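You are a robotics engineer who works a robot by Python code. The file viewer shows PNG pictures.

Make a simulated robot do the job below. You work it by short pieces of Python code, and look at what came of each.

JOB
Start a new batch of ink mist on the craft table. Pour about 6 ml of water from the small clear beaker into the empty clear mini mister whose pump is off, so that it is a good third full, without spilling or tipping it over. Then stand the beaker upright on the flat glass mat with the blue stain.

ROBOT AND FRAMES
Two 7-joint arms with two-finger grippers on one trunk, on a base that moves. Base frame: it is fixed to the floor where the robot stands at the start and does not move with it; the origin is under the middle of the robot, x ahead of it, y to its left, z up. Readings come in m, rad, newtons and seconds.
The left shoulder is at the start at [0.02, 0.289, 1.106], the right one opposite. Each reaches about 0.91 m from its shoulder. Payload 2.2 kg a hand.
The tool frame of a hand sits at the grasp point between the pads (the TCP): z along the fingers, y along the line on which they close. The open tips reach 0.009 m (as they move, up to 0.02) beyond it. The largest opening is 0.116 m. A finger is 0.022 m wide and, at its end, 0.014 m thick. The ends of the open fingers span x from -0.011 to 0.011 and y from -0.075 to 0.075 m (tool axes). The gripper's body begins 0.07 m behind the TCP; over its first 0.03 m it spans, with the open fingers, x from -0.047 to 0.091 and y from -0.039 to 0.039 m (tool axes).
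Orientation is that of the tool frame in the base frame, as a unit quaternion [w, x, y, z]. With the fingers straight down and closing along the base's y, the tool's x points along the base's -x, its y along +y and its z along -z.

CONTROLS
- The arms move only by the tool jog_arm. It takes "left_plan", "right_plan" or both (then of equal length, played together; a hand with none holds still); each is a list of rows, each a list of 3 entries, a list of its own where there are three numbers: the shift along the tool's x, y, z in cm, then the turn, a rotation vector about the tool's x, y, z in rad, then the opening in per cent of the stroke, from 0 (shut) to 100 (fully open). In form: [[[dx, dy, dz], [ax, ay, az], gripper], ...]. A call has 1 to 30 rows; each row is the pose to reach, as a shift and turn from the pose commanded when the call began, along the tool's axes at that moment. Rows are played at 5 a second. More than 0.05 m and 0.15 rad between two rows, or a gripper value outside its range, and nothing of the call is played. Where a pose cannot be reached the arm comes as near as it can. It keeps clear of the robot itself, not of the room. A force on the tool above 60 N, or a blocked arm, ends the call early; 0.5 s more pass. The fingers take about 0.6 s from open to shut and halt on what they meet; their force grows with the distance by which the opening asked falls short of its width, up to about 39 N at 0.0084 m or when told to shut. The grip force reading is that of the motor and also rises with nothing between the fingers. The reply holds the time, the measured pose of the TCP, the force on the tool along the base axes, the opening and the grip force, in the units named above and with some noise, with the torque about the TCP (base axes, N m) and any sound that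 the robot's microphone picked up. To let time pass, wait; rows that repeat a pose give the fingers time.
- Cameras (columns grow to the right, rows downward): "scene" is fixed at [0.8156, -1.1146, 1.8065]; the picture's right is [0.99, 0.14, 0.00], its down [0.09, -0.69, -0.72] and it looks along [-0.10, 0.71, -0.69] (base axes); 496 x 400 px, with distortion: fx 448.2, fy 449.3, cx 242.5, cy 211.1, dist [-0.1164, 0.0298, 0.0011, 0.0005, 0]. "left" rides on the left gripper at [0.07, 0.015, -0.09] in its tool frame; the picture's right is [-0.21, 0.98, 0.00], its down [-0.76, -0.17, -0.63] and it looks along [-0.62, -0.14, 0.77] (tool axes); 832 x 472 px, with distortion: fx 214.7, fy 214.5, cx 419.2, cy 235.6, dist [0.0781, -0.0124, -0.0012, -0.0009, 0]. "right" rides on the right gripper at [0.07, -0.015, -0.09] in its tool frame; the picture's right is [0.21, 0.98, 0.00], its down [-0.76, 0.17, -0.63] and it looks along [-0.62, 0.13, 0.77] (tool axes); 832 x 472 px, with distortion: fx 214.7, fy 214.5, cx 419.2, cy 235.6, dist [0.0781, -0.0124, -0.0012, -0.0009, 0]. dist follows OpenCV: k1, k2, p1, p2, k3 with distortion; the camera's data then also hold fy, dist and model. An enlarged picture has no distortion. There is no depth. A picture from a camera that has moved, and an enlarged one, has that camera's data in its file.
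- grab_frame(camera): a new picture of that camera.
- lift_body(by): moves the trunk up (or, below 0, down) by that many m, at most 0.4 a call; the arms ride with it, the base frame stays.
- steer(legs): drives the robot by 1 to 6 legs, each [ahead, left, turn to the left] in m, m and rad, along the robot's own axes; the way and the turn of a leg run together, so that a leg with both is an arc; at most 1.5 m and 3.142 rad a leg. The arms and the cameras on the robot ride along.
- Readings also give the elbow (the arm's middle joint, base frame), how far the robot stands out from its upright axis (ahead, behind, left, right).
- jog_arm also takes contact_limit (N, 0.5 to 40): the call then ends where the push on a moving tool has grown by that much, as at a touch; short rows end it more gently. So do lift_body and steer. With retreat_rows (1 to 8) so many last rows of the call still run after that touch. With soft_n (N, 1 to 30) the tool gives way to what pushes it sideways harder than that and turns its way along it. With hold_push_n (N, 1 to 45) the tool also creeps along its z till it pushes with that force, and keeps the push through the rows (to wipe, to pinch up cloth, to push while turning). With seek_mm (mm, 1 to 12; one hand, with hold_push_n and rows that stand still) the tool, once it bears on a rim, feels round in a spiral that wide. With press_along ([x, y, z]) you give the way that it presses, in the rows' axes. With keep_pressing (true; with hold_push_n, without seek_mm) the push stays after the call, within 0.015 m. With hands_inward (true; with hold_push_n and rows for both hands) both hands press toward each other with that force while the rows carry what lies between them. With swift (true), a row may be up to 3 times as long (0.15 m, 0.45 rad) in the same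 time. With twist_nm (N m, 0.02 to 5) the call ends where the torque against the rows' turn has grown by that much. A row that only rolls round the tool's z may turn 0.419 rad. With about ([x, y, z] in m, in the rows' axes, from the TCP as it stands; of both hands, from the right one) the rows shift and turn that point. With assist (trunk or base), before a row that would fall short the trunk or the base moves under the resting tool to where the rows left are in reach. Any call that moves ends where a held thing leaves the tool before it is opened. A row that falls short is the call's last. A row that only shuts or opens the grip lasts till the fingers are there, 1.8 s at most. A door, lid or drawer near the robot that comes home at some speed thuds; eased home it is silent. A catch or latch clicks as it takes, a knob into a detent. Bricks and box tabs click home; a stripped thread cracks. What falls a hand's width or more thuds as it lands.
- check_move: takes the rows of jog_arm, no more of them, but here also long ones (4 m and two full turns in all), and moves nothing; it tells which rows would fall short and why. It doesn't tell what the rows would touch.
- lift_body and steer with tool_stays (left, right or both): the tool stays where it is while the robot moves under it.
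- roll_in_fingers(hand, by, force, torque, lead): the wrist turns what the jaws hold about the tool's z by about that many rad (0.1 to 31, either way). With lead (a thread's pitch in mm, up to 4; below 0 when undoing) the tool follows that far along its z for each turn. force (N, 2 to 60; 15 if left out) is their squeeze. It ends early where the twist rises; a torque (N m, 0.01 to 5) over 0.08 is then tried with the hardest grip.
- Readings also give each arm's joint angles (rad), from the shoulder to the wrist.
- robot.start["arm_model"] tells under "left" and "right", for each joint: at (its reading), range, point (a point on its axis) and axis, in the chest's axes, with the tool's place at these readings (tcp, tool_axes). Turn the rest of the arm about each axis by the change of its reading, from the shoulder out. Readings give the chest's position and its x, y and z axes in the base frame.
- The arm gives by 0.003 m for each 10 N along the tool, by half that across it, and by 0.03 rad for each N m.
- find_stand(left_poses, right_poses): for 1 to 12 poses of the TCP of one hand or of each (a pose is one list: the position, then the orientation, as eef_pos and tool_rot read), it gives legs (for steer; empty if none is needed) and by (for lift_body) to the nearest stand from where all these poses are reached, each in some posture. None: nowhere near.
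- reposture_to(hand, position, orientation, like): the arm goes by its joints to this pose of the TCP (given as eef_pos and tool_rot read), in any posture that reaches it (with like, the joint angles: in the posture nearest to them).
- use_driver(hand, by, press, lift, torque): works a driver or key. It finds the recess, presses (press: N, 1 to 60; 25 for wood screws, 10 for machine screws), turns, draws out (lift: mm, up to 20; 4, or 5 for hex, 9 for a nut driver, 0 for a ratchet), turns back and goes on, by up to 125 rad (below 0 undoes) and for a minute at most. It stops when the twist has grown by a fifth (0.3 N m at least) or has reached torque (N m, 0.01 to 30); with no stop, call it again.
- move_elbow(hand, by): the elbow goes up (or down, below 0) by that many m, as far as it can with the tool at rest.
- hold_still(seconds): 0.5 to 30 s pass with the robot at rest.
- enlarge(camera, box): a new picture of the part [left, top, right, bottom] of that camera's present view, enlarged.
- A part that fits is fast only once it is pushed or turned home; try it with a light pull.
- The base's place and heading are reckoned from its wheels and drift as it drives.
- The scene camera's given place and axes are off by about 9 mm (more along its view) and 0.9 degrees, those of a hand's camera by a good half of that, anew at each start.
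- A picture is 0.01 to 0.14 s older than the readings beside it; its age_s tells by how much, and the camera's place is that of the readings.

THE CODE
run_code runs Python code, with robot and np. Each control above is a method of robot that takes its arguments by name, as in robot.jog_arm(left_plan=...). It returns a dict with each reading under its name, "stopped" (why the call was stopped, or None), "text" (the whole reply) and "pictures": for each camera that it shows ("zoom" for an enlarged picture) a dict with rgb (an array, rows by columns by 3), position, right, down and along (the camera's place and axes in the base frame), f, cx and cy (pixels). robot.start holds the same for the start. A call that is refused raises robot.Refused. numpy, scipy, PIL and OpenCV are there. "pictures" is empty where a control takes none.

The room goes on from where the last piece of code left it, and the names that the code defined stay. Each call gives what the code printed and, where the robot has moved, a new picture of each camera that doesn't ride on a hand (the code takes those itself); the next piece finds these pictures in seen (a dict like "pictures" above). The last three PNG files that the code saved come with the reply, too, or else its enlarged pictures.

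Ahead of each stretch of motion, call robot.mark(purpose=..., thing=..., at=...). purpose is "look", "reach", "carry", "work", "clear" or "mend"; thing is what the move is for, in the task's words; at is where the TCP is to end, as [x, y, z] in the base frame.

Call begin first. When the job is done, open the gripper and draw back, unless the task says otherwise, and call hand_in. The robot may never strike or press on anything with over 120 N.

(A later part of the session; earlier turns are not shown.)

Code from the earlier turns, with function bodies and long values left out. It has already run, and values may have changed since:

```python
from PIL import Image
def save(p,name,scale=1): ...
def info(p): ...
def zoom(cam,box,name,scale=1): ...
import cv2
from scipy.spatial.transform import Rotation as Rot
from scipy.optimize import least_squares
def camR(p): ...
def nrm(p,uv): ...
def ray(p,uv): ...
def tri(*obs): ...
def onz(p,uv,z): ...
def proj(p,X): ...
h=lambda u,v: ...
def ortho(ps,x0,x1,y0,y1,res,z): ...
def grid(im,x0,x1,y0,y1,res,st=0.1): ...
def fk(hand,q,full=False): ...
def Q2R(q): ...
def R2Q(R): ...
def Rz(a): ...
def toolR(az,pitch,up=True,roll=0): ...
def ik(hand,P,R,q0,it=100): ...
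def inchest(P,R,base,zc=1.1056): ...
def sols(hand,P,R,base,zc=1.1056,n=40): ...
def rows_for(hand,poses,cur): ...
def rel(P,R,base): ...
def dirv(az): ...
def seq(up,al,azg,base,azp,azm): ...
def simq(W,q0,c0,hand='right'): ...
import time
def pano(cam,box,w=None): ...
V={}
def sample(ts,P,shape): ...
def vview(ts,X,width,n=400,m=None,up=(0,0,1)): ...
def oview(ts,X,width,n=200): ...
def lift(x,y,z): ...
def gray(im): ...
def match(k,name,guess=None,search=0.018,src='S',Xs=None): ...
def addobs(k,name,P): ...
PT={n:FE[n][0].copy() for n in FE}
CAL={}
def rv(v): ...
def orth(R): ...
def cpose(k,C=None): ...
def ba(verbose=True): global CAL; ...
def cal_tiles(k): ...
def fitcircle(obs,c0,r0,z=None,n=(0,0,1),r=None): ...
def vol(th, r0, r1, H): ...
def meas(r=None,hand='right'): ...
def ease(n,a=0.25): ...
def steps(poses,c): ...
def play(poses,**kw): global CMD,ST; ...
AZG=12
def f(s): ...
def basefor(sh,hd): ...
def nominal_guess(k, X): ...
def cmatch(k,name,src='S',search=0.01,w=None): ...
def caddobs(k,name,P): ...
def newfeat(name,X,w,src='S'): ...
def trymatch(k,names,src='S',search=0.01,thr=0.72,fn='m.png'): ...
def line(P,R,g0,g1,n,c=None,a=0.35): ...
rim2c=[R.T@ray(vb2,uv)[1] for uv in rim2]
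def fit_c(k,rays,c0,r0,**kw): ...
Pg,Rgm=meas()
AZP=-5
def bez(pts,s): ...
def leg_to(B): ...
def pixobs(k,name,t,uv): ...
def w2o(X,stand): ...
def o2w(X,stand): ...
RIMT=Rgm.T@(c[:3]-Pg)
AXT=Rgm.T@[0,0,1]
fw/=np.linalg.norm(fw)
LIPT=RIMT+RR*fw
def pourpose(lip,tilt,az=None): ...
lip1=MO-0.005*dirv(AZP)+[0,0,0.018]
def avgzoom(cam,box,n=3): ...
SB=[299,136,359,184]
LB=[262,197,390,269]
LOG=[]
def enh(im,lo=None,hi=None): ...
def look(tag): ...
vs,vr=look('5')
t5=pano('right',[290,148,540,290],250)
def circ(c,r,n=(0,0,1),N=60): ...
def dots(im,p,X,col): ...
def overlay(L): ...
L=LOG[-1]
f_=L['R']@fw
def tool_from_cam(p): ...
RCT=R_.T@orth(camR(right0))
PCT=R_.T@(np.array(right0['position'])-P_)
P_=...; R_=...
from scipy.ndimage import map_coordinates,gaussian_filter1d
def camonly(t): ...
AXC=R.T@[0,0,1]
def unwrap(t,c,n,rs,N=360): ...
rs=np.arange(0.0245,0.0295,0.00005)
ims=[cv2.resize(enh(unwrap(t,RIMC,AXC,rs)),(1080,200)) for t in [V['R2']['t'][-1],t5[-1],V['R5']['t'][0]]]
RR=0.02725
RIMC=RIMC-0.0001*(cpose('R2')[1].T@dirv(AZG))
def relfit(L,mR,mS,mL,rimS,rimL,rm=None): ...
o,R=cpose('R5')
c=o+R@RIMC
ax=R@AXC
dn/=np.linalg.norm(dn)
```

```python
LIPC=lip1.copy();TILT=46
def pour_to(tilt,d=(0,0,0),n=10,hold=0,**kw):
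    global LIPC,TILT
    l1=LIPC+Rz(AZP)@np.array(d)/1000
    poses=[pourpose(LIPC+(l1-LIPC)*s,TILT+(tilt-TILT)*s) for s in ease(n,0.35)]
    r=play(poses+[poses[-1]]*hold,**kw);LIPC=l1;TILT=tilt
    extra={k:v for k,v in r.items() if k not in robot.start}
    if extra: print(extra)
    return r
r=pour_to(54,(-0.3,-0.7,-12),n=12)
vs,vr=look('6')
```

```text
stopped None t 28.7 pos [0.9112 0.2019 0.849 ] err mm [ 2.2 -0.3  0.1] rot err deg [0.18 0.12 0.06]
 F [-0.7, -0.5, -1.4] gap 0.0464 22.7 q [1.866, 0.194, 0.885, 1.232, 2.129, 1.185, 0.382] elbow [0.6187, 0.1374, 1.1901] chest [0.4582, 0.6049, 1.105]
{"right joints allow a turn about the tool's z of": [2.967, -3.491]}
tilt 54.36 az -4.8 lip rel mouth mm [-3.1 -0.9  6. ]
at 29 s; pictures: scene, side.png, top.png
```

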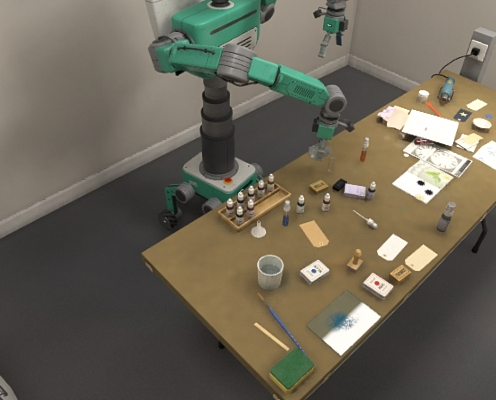

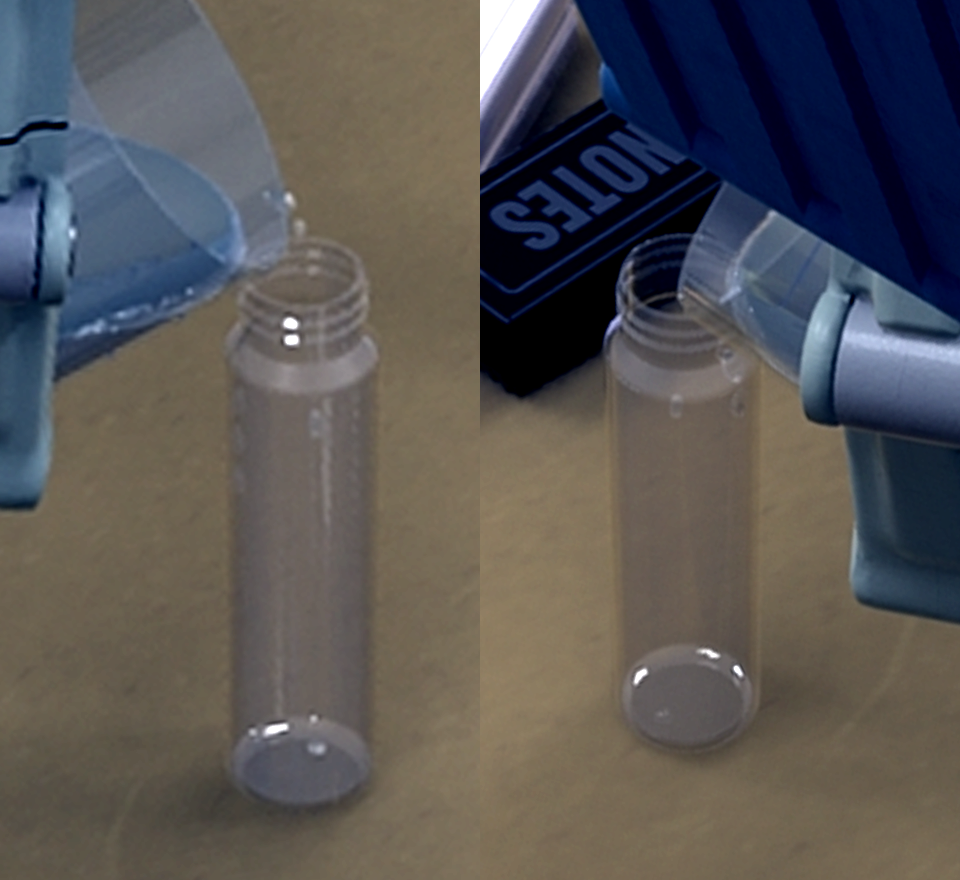

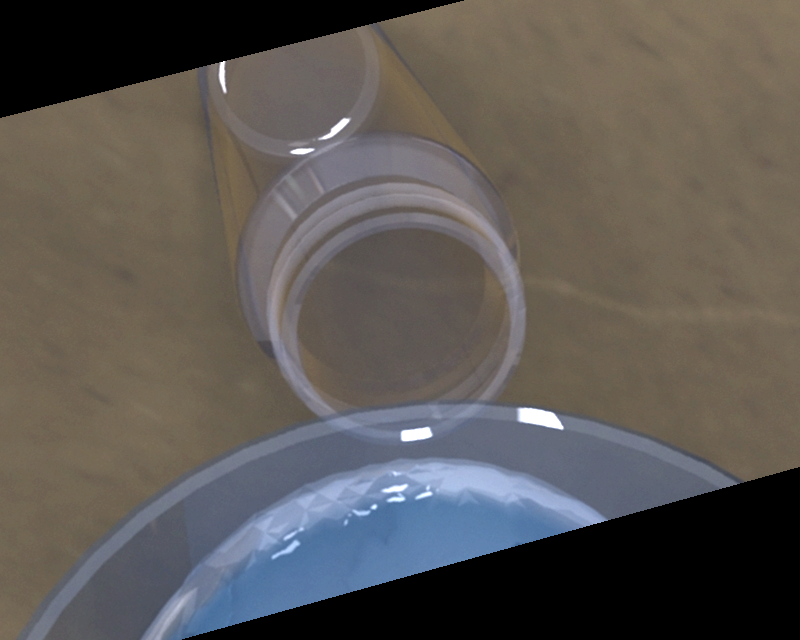

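```python
vs,vr=look('7')
print(V['R7']['t'][0]['position'],V['R6']['t'][0]['position'])
a=robot.enlarge(camera='right',box=[360,85,500,165])['pictures']['zoom']
b=robot.enlarge(camera='left',box=LB)['pictures']['zoom']
Image.fromarray(np.vstack([enh(a['rgb']),enh(b['rgb'])])).save('cmp.png')
```

```text
tilt 54.36 az -4.8 lip rel mouth mm [-3.1 -0.9  6. ]
[0.9873 0.212  0.935 ] [0.9875 0.2117 0.9351]
at 30 s; pictures: side.png, top.png, cmp.png
```

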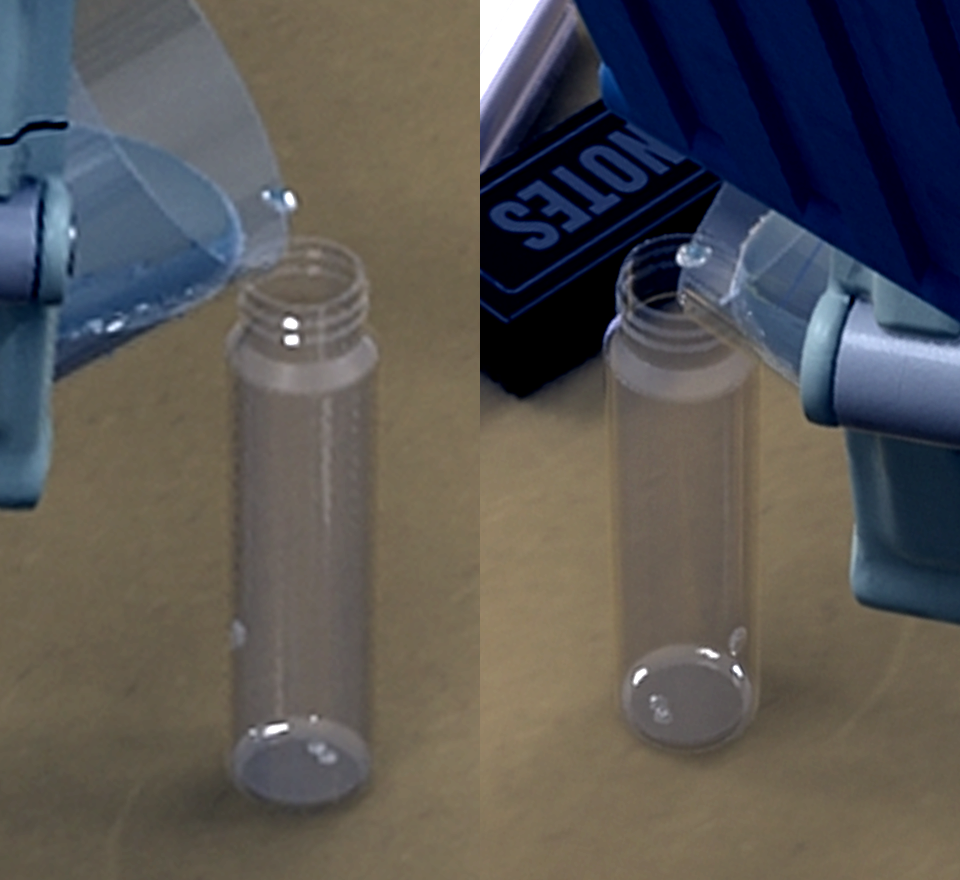

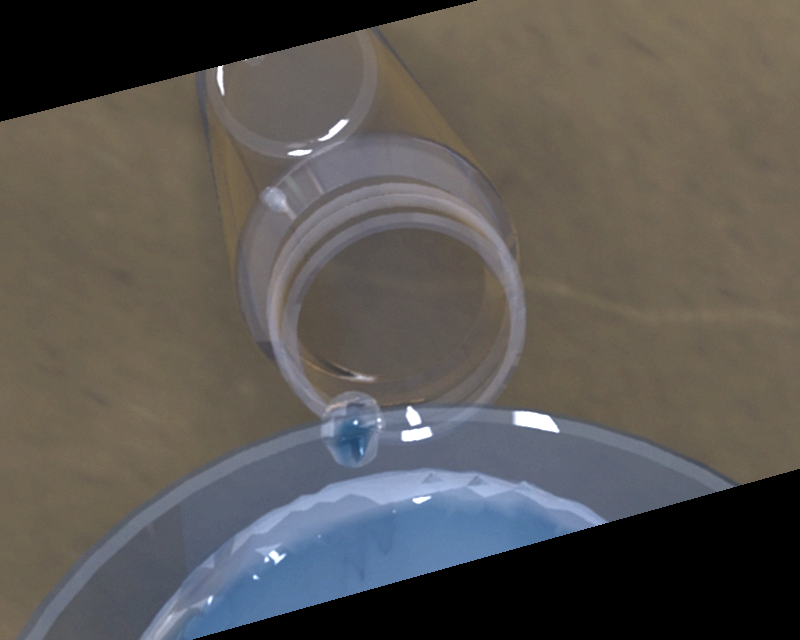

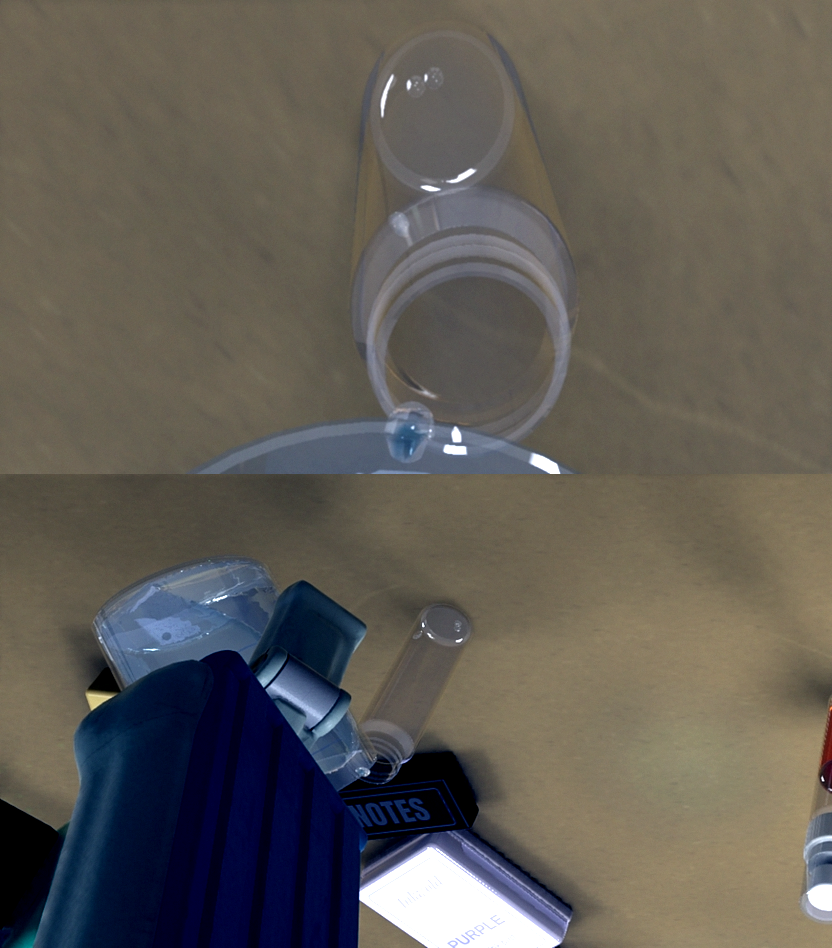

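```python
def relview(L,mR,mS=(304,272),mL=(202,281),depth=None):
    M=PT['mouth'];out=[]
    for v,m in ((L['vs'][0],mS),(L['vs'][1],mL),(L['vr'],mR)):
        o,d=ray(v,m);D=np.linalg.norm(M-o) if (depth is None or v is not L['vr']) else depth
        out.append(dict(v,position=M-d*D))
    return out
def relmm(X): return np.round(Rz(AZP).T@(X-PT['mouth'])*1000,1)
L=LOG[-1]
lip=relfit(L,(403.5,327.5),(304,272),(202,281),[(289,228),(270,150),(228,58),(280,258),(255,270)],[(199,290),(214,235),(240,190),(204,310)])
a,b,c=relview(L,(403.5,327.5))
for n,obs in {'lip drop':[(a,(280,198)),(b,(213,255)),(c,(352,428))],'wall drop':[(a,(238,633)),(b,(258,638)),(c,(275,198))],'bottom1':[(a,(316,748)),(b,(182,716)),(c,(232,62))],'bottom2':[(a,(328,756)),(b,(177,704)),(c,(254,55))],'base':[(a,(302,762)),(b,(207,697))]}.items():
    X,e=tri(*obs);print(n,relmm(X),e)
for n,obs in {'fall':[(a,(317,425)),(b,(195,405))],'w':[(a,(240,440)),(b,(258,400))]}.items():
    X,e=tri(*obs);print(n,relmm(X),e)
a_=robot.enlarge(camera='right',box=[345,140,515,236])['pictures']['zoom'];Image.fromarray(enh(a_['rgb'])).resize((1248,711),Image.LANCZOS).save('cmp.png')
im=np.hstack([enh(LOG[i]['vs'][j]['rgb'])[150:520,[210,110][j]:[400,300][j]] for j in (0,1) for i in (-2,-1)]);Image.fromarray(im).resize((1520,740),Image.LANCZOS).save('c2.png')
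```

```text
depth [0.1117] nominal 0.1105573304525143 res mm [ 0.14 -0.43 -0.55 -0.03 -0.02 -0.07  0.49  0.34 -0.46] lip rel [-2.01  0.18  7.89] tilt 54.54
lip drop [-2.9  4.1  8.6] [0.2, 0.2, 0.2]
wall drop [ -8.2   3.2 -59. ] [0.1, 0.3, 0.3]
bottom1 [  1.6   4.8 -77.8] [1.0, 1.1, 1.5]
bottom2 [  2.8   2.8 -77.6] [1.0, 0.9, 1.5]
base [ -0.1  -0.3 -77.3] [0.0, 0.0]
fall [  1.6  -1.2 -22.9] [0.1, 0.1]
w [ -6.9  -4.1 -22.6] [1.1, 1.1]
at 30 s; pictures: cmp.png, c2.png
```

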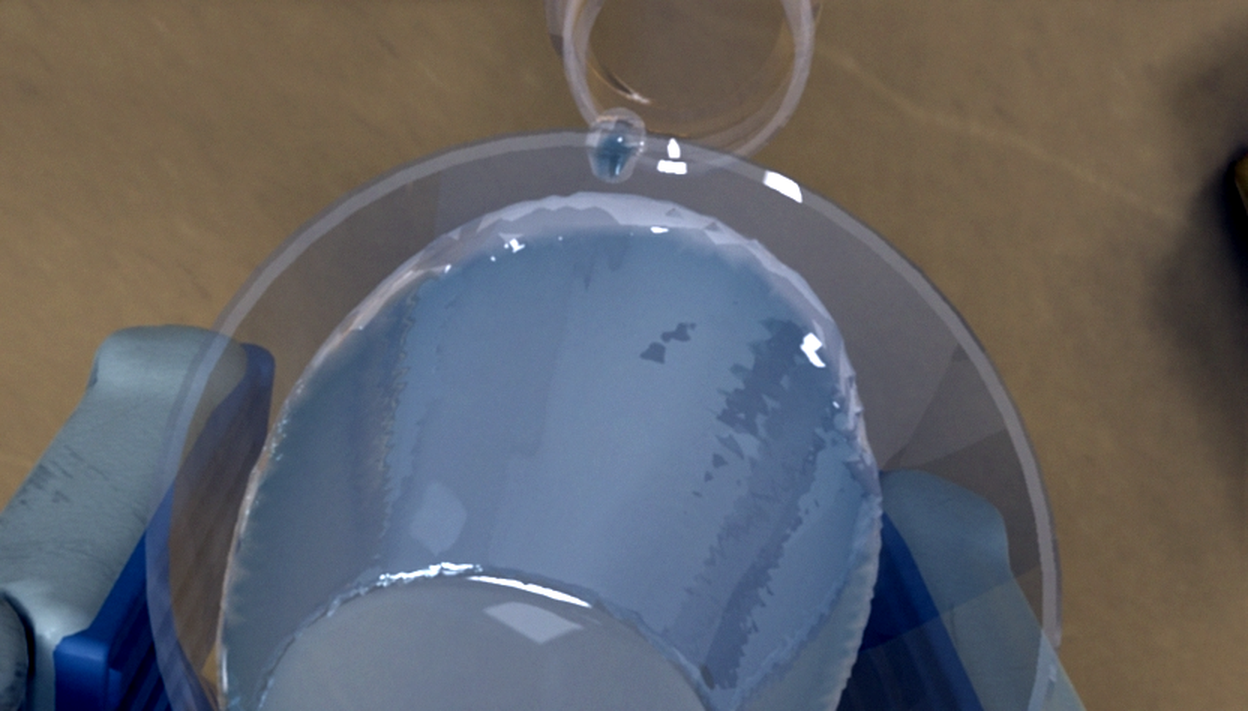

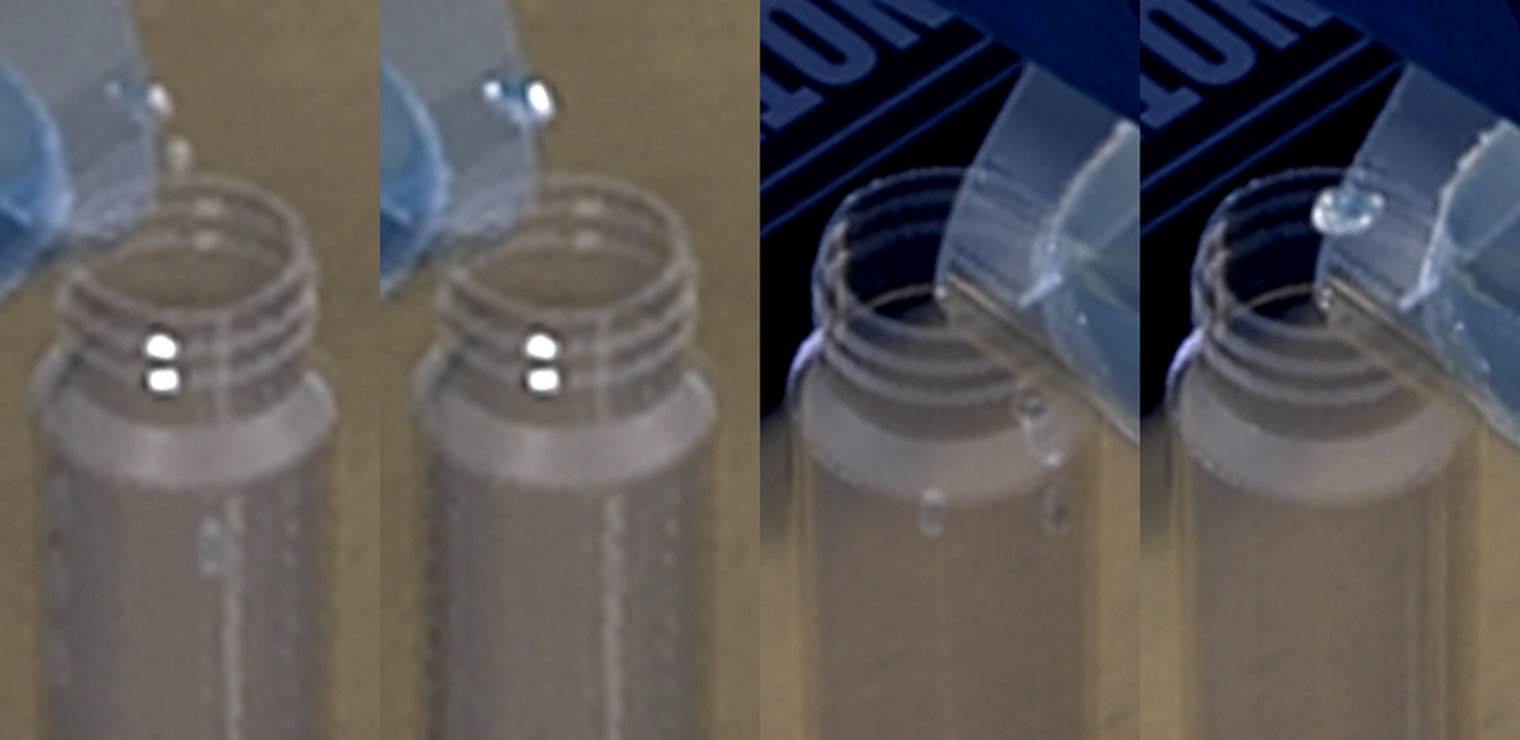

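```python
def burst(n,dt=0.0,fn='burst.png'):
    ims=[]
    for i in range(n):
        a=robot.enlarge(camera='right',box=[360,88,500,168])['pictures']['zoom']
        b=robot.enlarge(camera='scene',box=SB)['pictures']['zoom']
        o,R=cpose('S');v=vview([dict(b,position=o,right=R[:,0],down=R[:,1],along=R[:,2])],PT['mouth']+[-0.003,0,-0.032],0.055,300,560)
        ims.append(np.vstack([enh(a['rgb'])[:,310:610],enh(v['rgb'])]))
        if dt: time.sleep(dt)
    Image.fromarray(np.hstack(ims)).save(fn)
burst(5,0.3)
```

```text
at 30 s; pictures: burst.png
```

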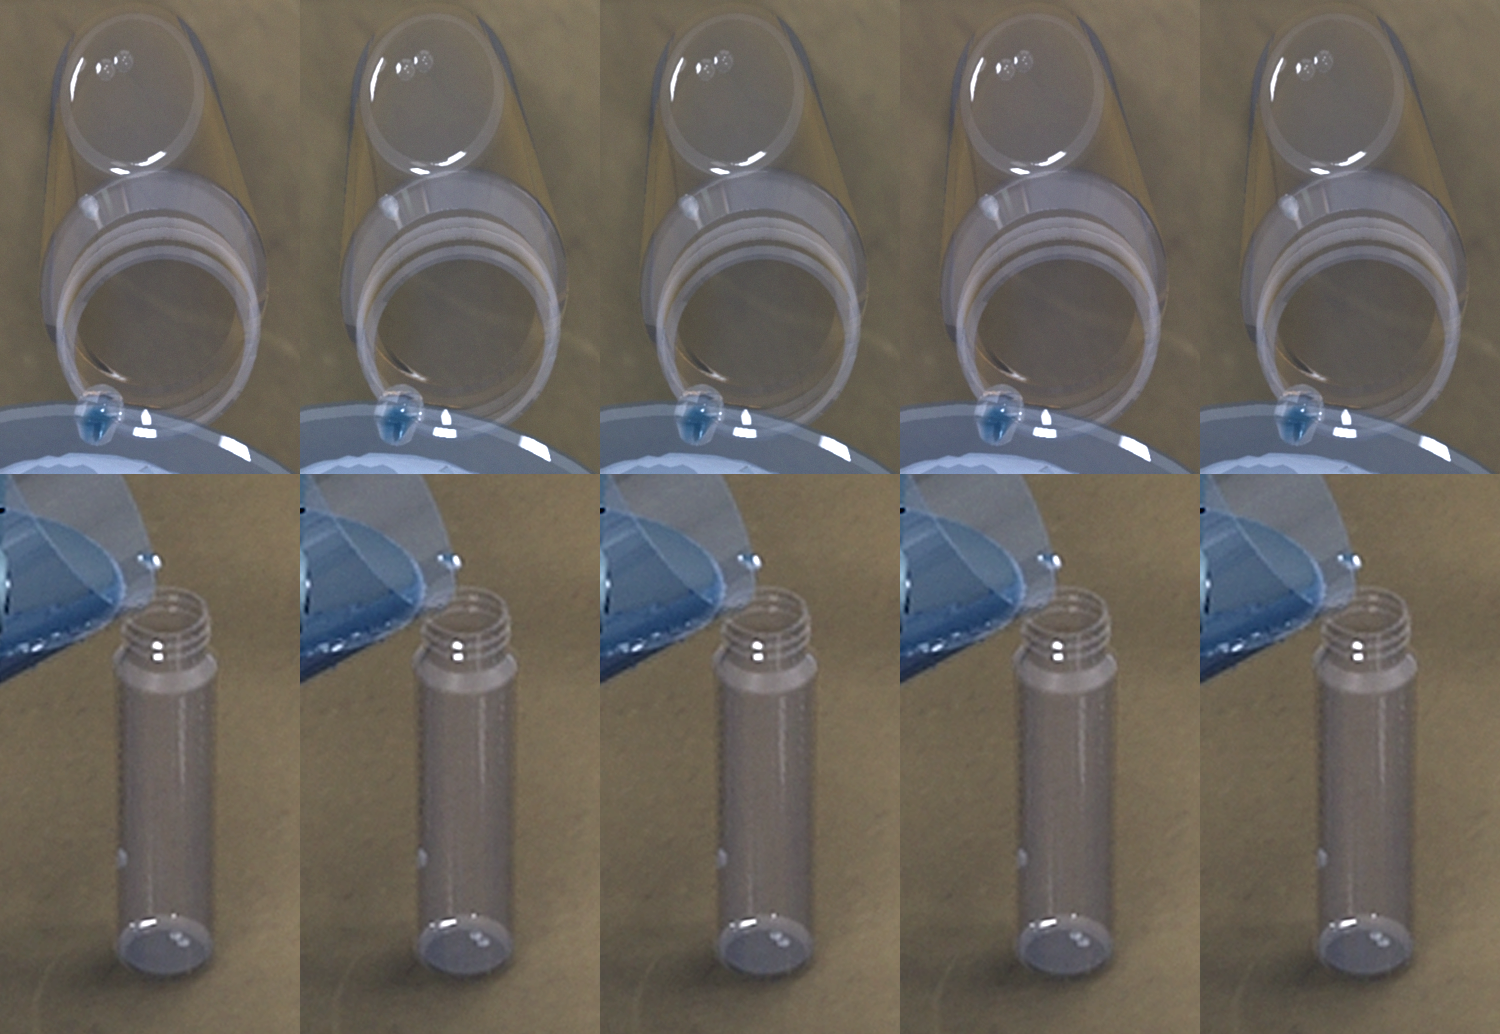

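```python
r=pour_to(55.5,(1.2,-2.2,0),n=6)
burst(5)
```

```text
stopped None t 31.7 pos [0.9115 0.2001 0.8507] err mm [1.4 0.2 0.7] rot err deg [-0.23  0.13  0.08]
 F [0.6, 0.2, -1.4] gap 0.0464 23.1 q [1.857, 0.183, 0.888, 1.199, 2.142, 1.22, 0.361] elbow [0.6232, 0.1385, 1.1909] chest [0.4582, 0.6049, 1.105]
{"right joints allow a turn about the tool's z of": [2.967, -3.316]}
at 33 s; pictures: scene, burst.png
```

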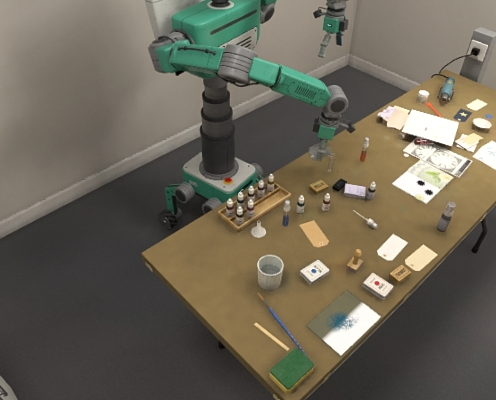

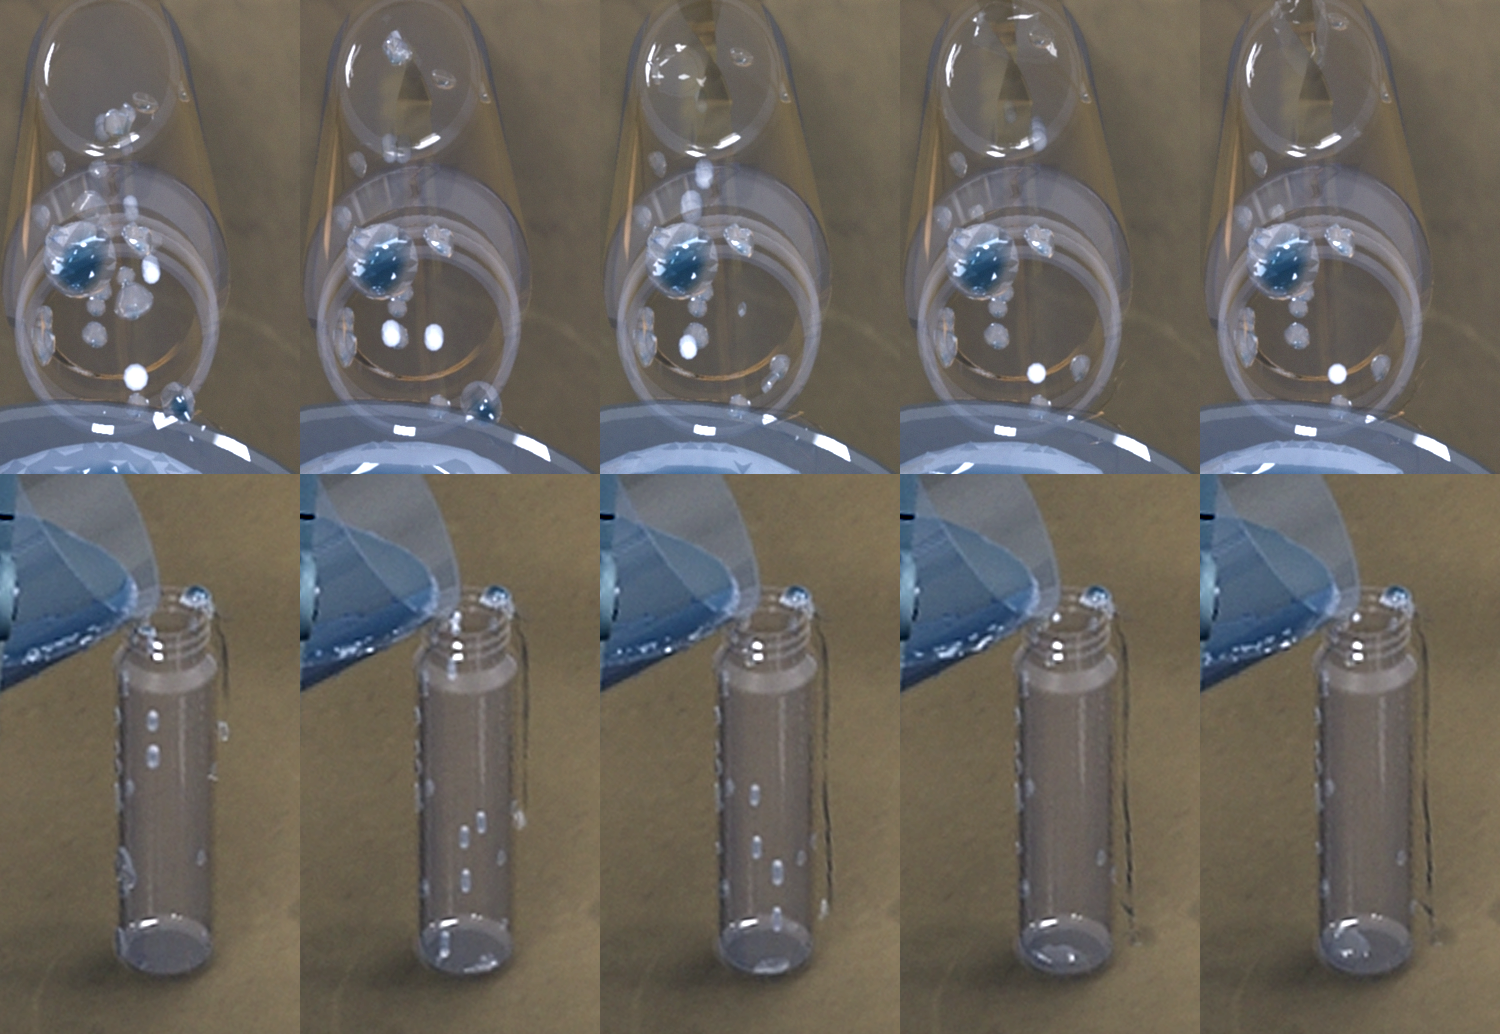

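```python
vs,vr=look('8')
a=robot.enlarge(camera='right',box=[355,70,495,150])['pictures']['zoom'];Image.fromarray(enh(a['rgb'])).resize((1248,711),Image.LANCZOS).save('cmp.png')
```

```text
tilt 55.83 az -4.5 lip rel mouth mm [-2.8 -2.4  6.6]
at 37 s; pictures: side.png, top.png, cmp.png
```

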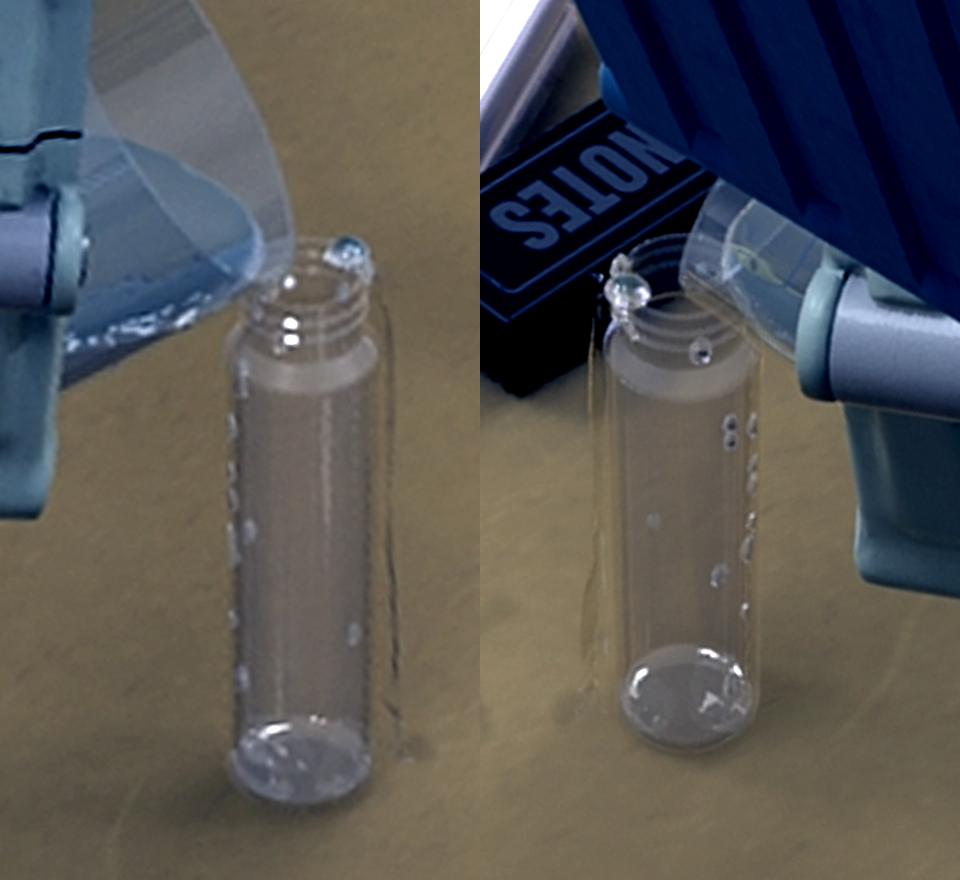

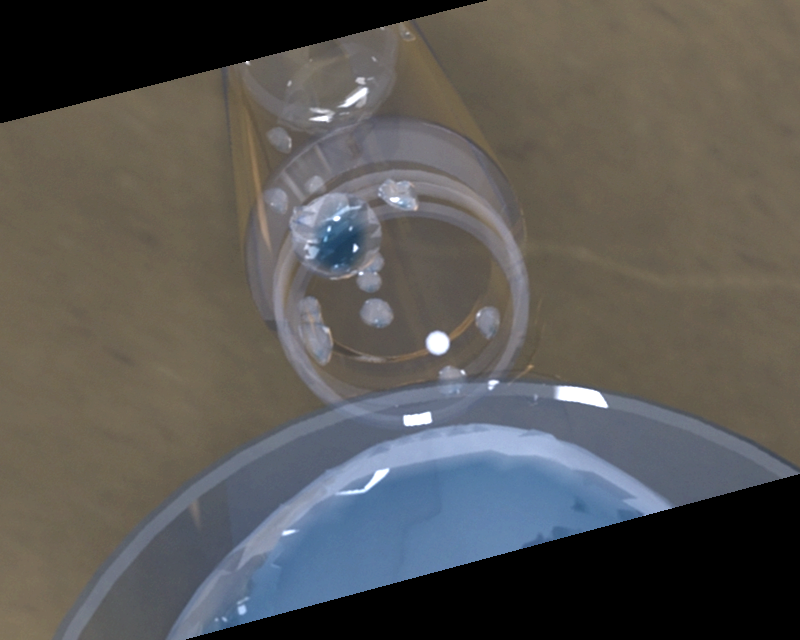

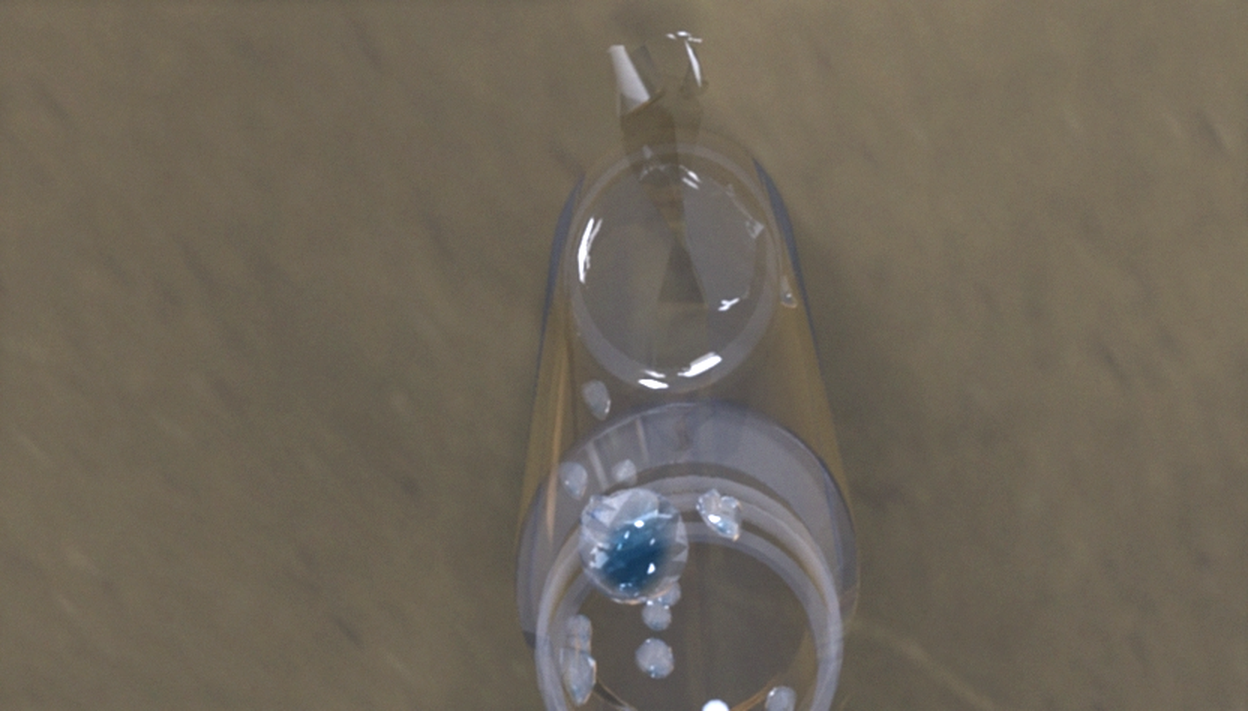

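```python
L=LOG[-1]
lip=relfit(L,(407.5,316),(304,272),(202,281),[(295,235),(272,140),(228,45),(287,268)],[(199,278),(212,225),(240,180),(204,296)])
a,b,c=relview(L,(407.5,316))
for n,obs in {'bead':[(a,(348,252)),(b,(147,291)),(c,(337,235))],'white':[(a,(289,283)),(c,(437,343))],'w1':[(a,(233,425)),(b,(273,425))],'w2':[(a,(249,531)),(b,(239,575))],'w3':[(a,(354,633)),(b,(174,521))]}.items():
    X,e=tri(*obs);print(n,relmm(X),e)
def tongue(L,vpix):
    o,R=cpose('R'+L['tag']);c=o+R@RIMC;ax=R@AXC;dn=np.array([0,0,-1.])+ax*ax[2];dn/=np.linalg.norm(dn);t=np.degrees(np.arccos(ax[2]))
    ss=np.arange(-0.002,0.02,0.0005);v=[proj(L['vr'],c-s*ax+dn*(0.026-0.033*s))[0,1] for s in ss];s=np.interp(vpix,v,ss)
    print(L['tag'],'tilt',t.round(2),'s mm',round(s*1000,2),'V',round(vol(t,0.0238,0.026-0.033*s,0.0656-s),1),'lip px',proj(L['vr'],c+dn*RR).round())
for L_,v in zip(LOG,(559,457,468,423)): tongue(L_,v)
```

```text
depth [0.1115] nominal 0.10919766286221659 res mm [-0.09 -0.15  0.01 -0.42 -0.13  0.38 -0.11  0.02] lip rel [-1.09 -2.74  7.87] tilt 55.95
bead [5.6 4.1 0.2] [0.1, 0.2, 0.2]
white [-1.9 -1.9 -0.2] [0.1, 0.1]
w1 [ -8.8  -0.9 -22.9] [0.0, 0.0]
w2 [ -6.6   5.6 -44.6] [0.1, 0.1]
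w3 [  6.4  -6.7 -51.4] [0.1, 0.1]
5 tilt 46.37 s mm 12.24 V 49.9 lip px [[430. 423.]]
6 tilt 54.52 s mm 4.03 V 48.6 lip px [[424. 402.]]
7 tilt 54.54 s mm 4.9 V 47.0 lip px [[420. 405.]]
8 tilt 55.95 s mm 2.76 V 47.6 lip px [[469. 380.]]
at 37 s; pictures: none, as the robot has not moved
```

```python
r=pour_to(56.0,(-1.5,2.1,-2.4),n=12)
burst(5)
vs,vr=look('9')
```

```text
stopped None t 42.2 pos [0.9096 0.2014 0.8477] err mm [ 0.7 -0.7 -0.2] rot err deg [-0.13  0.09  0.19]
 F [-0.6, 0.0, -0.3] gap 0.0464 22.5 q [1.852, 0.178, 0.887, 1.197, 2.143, 1.225, 0.363] elbow [0.6218, 0.1387, 1.1878] chest [0.4582, 0.6049, 1.105]
{"right joints allow a turn about the tool's z of": [2.967, -3.316]}
tilt 56.29 az -4.4 lip rel mouth mm [-4.8 -1.3  3.3]
at 44 s; pictures: scene, burst.png, side.png, top.png
```

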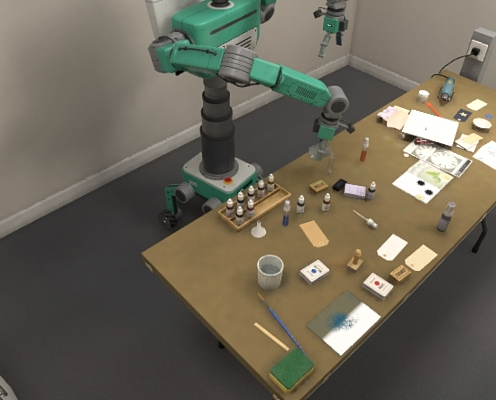

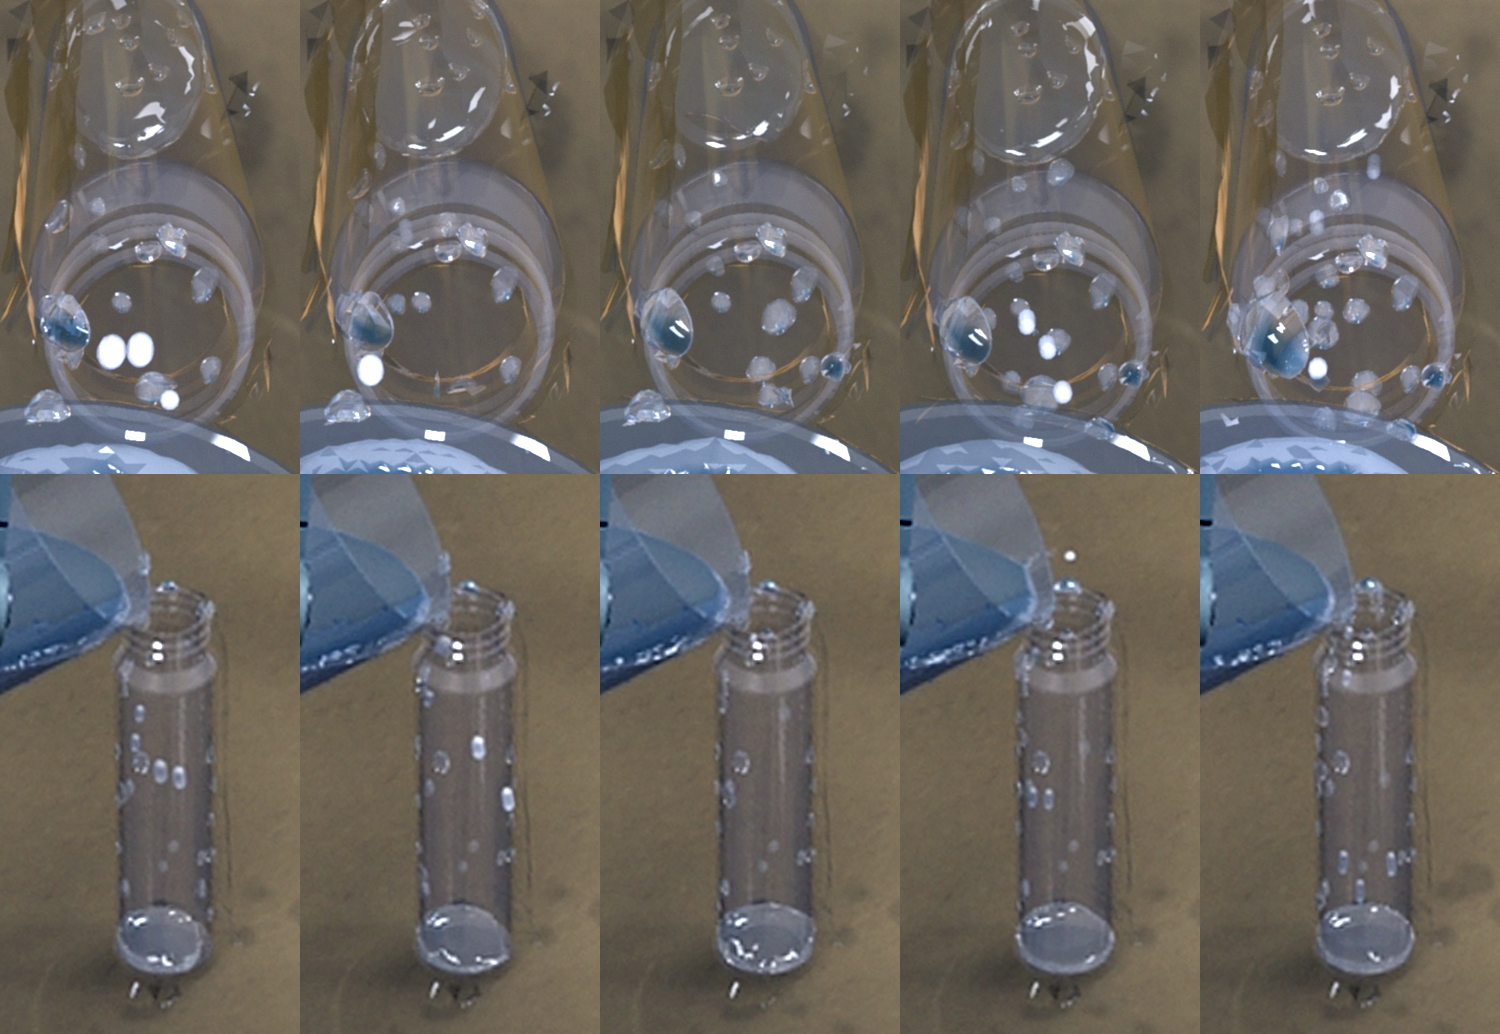

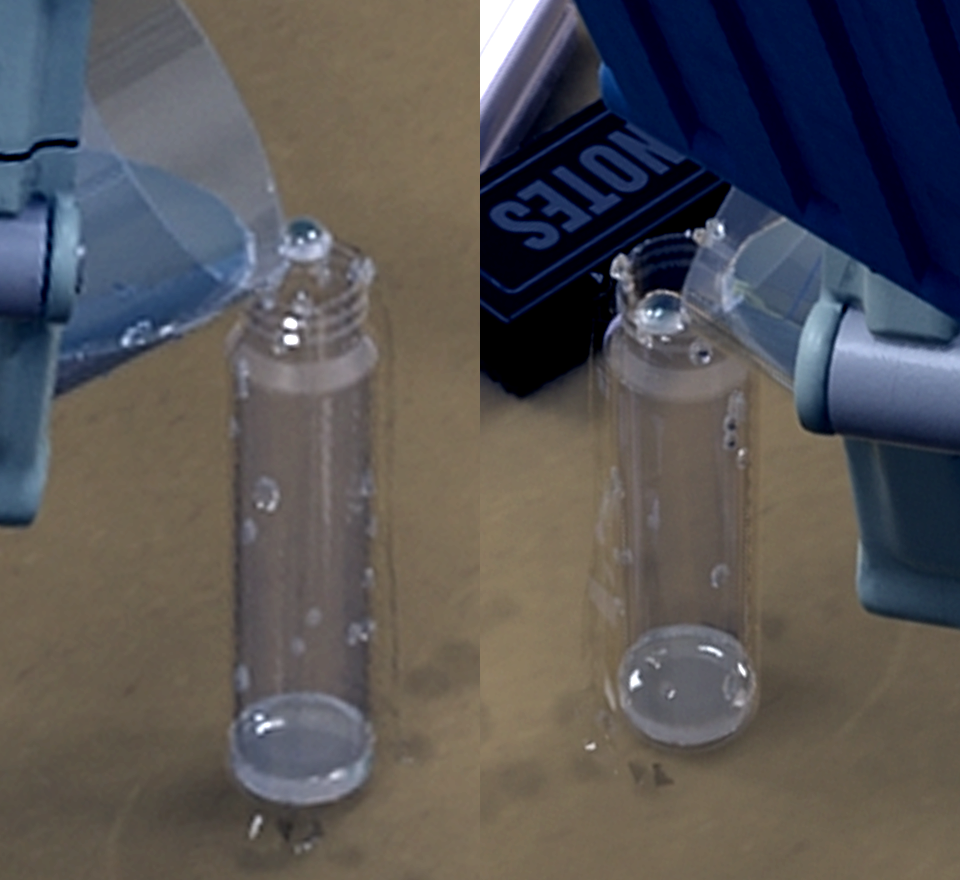

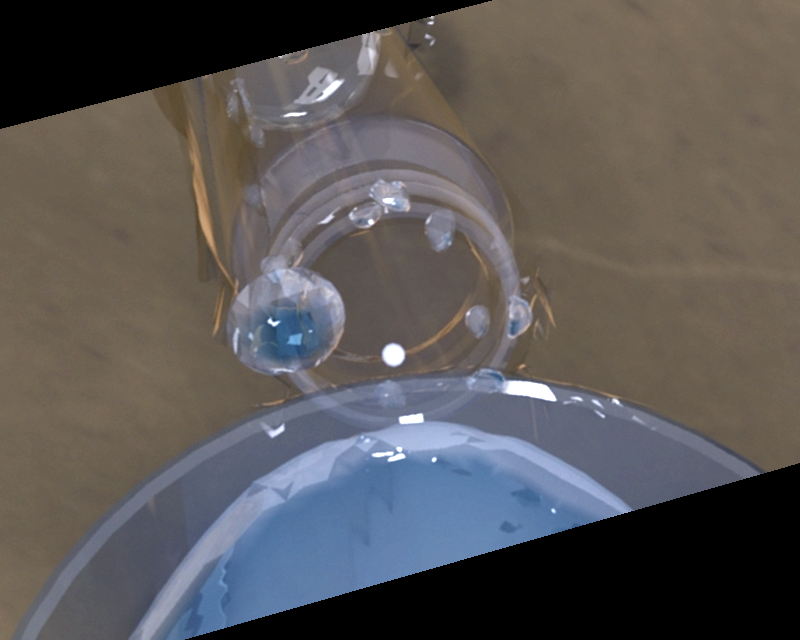

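```python
def snap():
    a=robot.enlarge(camera='right',box=[340,68,520,170])['pictures']['zoom']
    b=robot.enlarge(camera='scene',box=[300,141,360,189])['pictures']['zoom']
    c=robot.enlarge(camera='left',box=[266,189,394,261])['pictures']['zoom']
    return a,b,c
def show(s):
    a,b,c=s
    Image.fromarray(enh(a['rgb'])).resize((1456,830),Image.LANCZOS).save('a.png')
    Image.fromarray(enh(b['rgb'])).resize((1240,985),Image.LANCZOS).save('b.png')
    Image.fromarray(enh(c['rgb'])[::-1,::-1][:,150:680]).resize((1060,948),Image.LANCZOS).save('c.png')
s10=snap();show(s10)
```

```text
at 45 s; pictures: a.png, b.png, c.png
```

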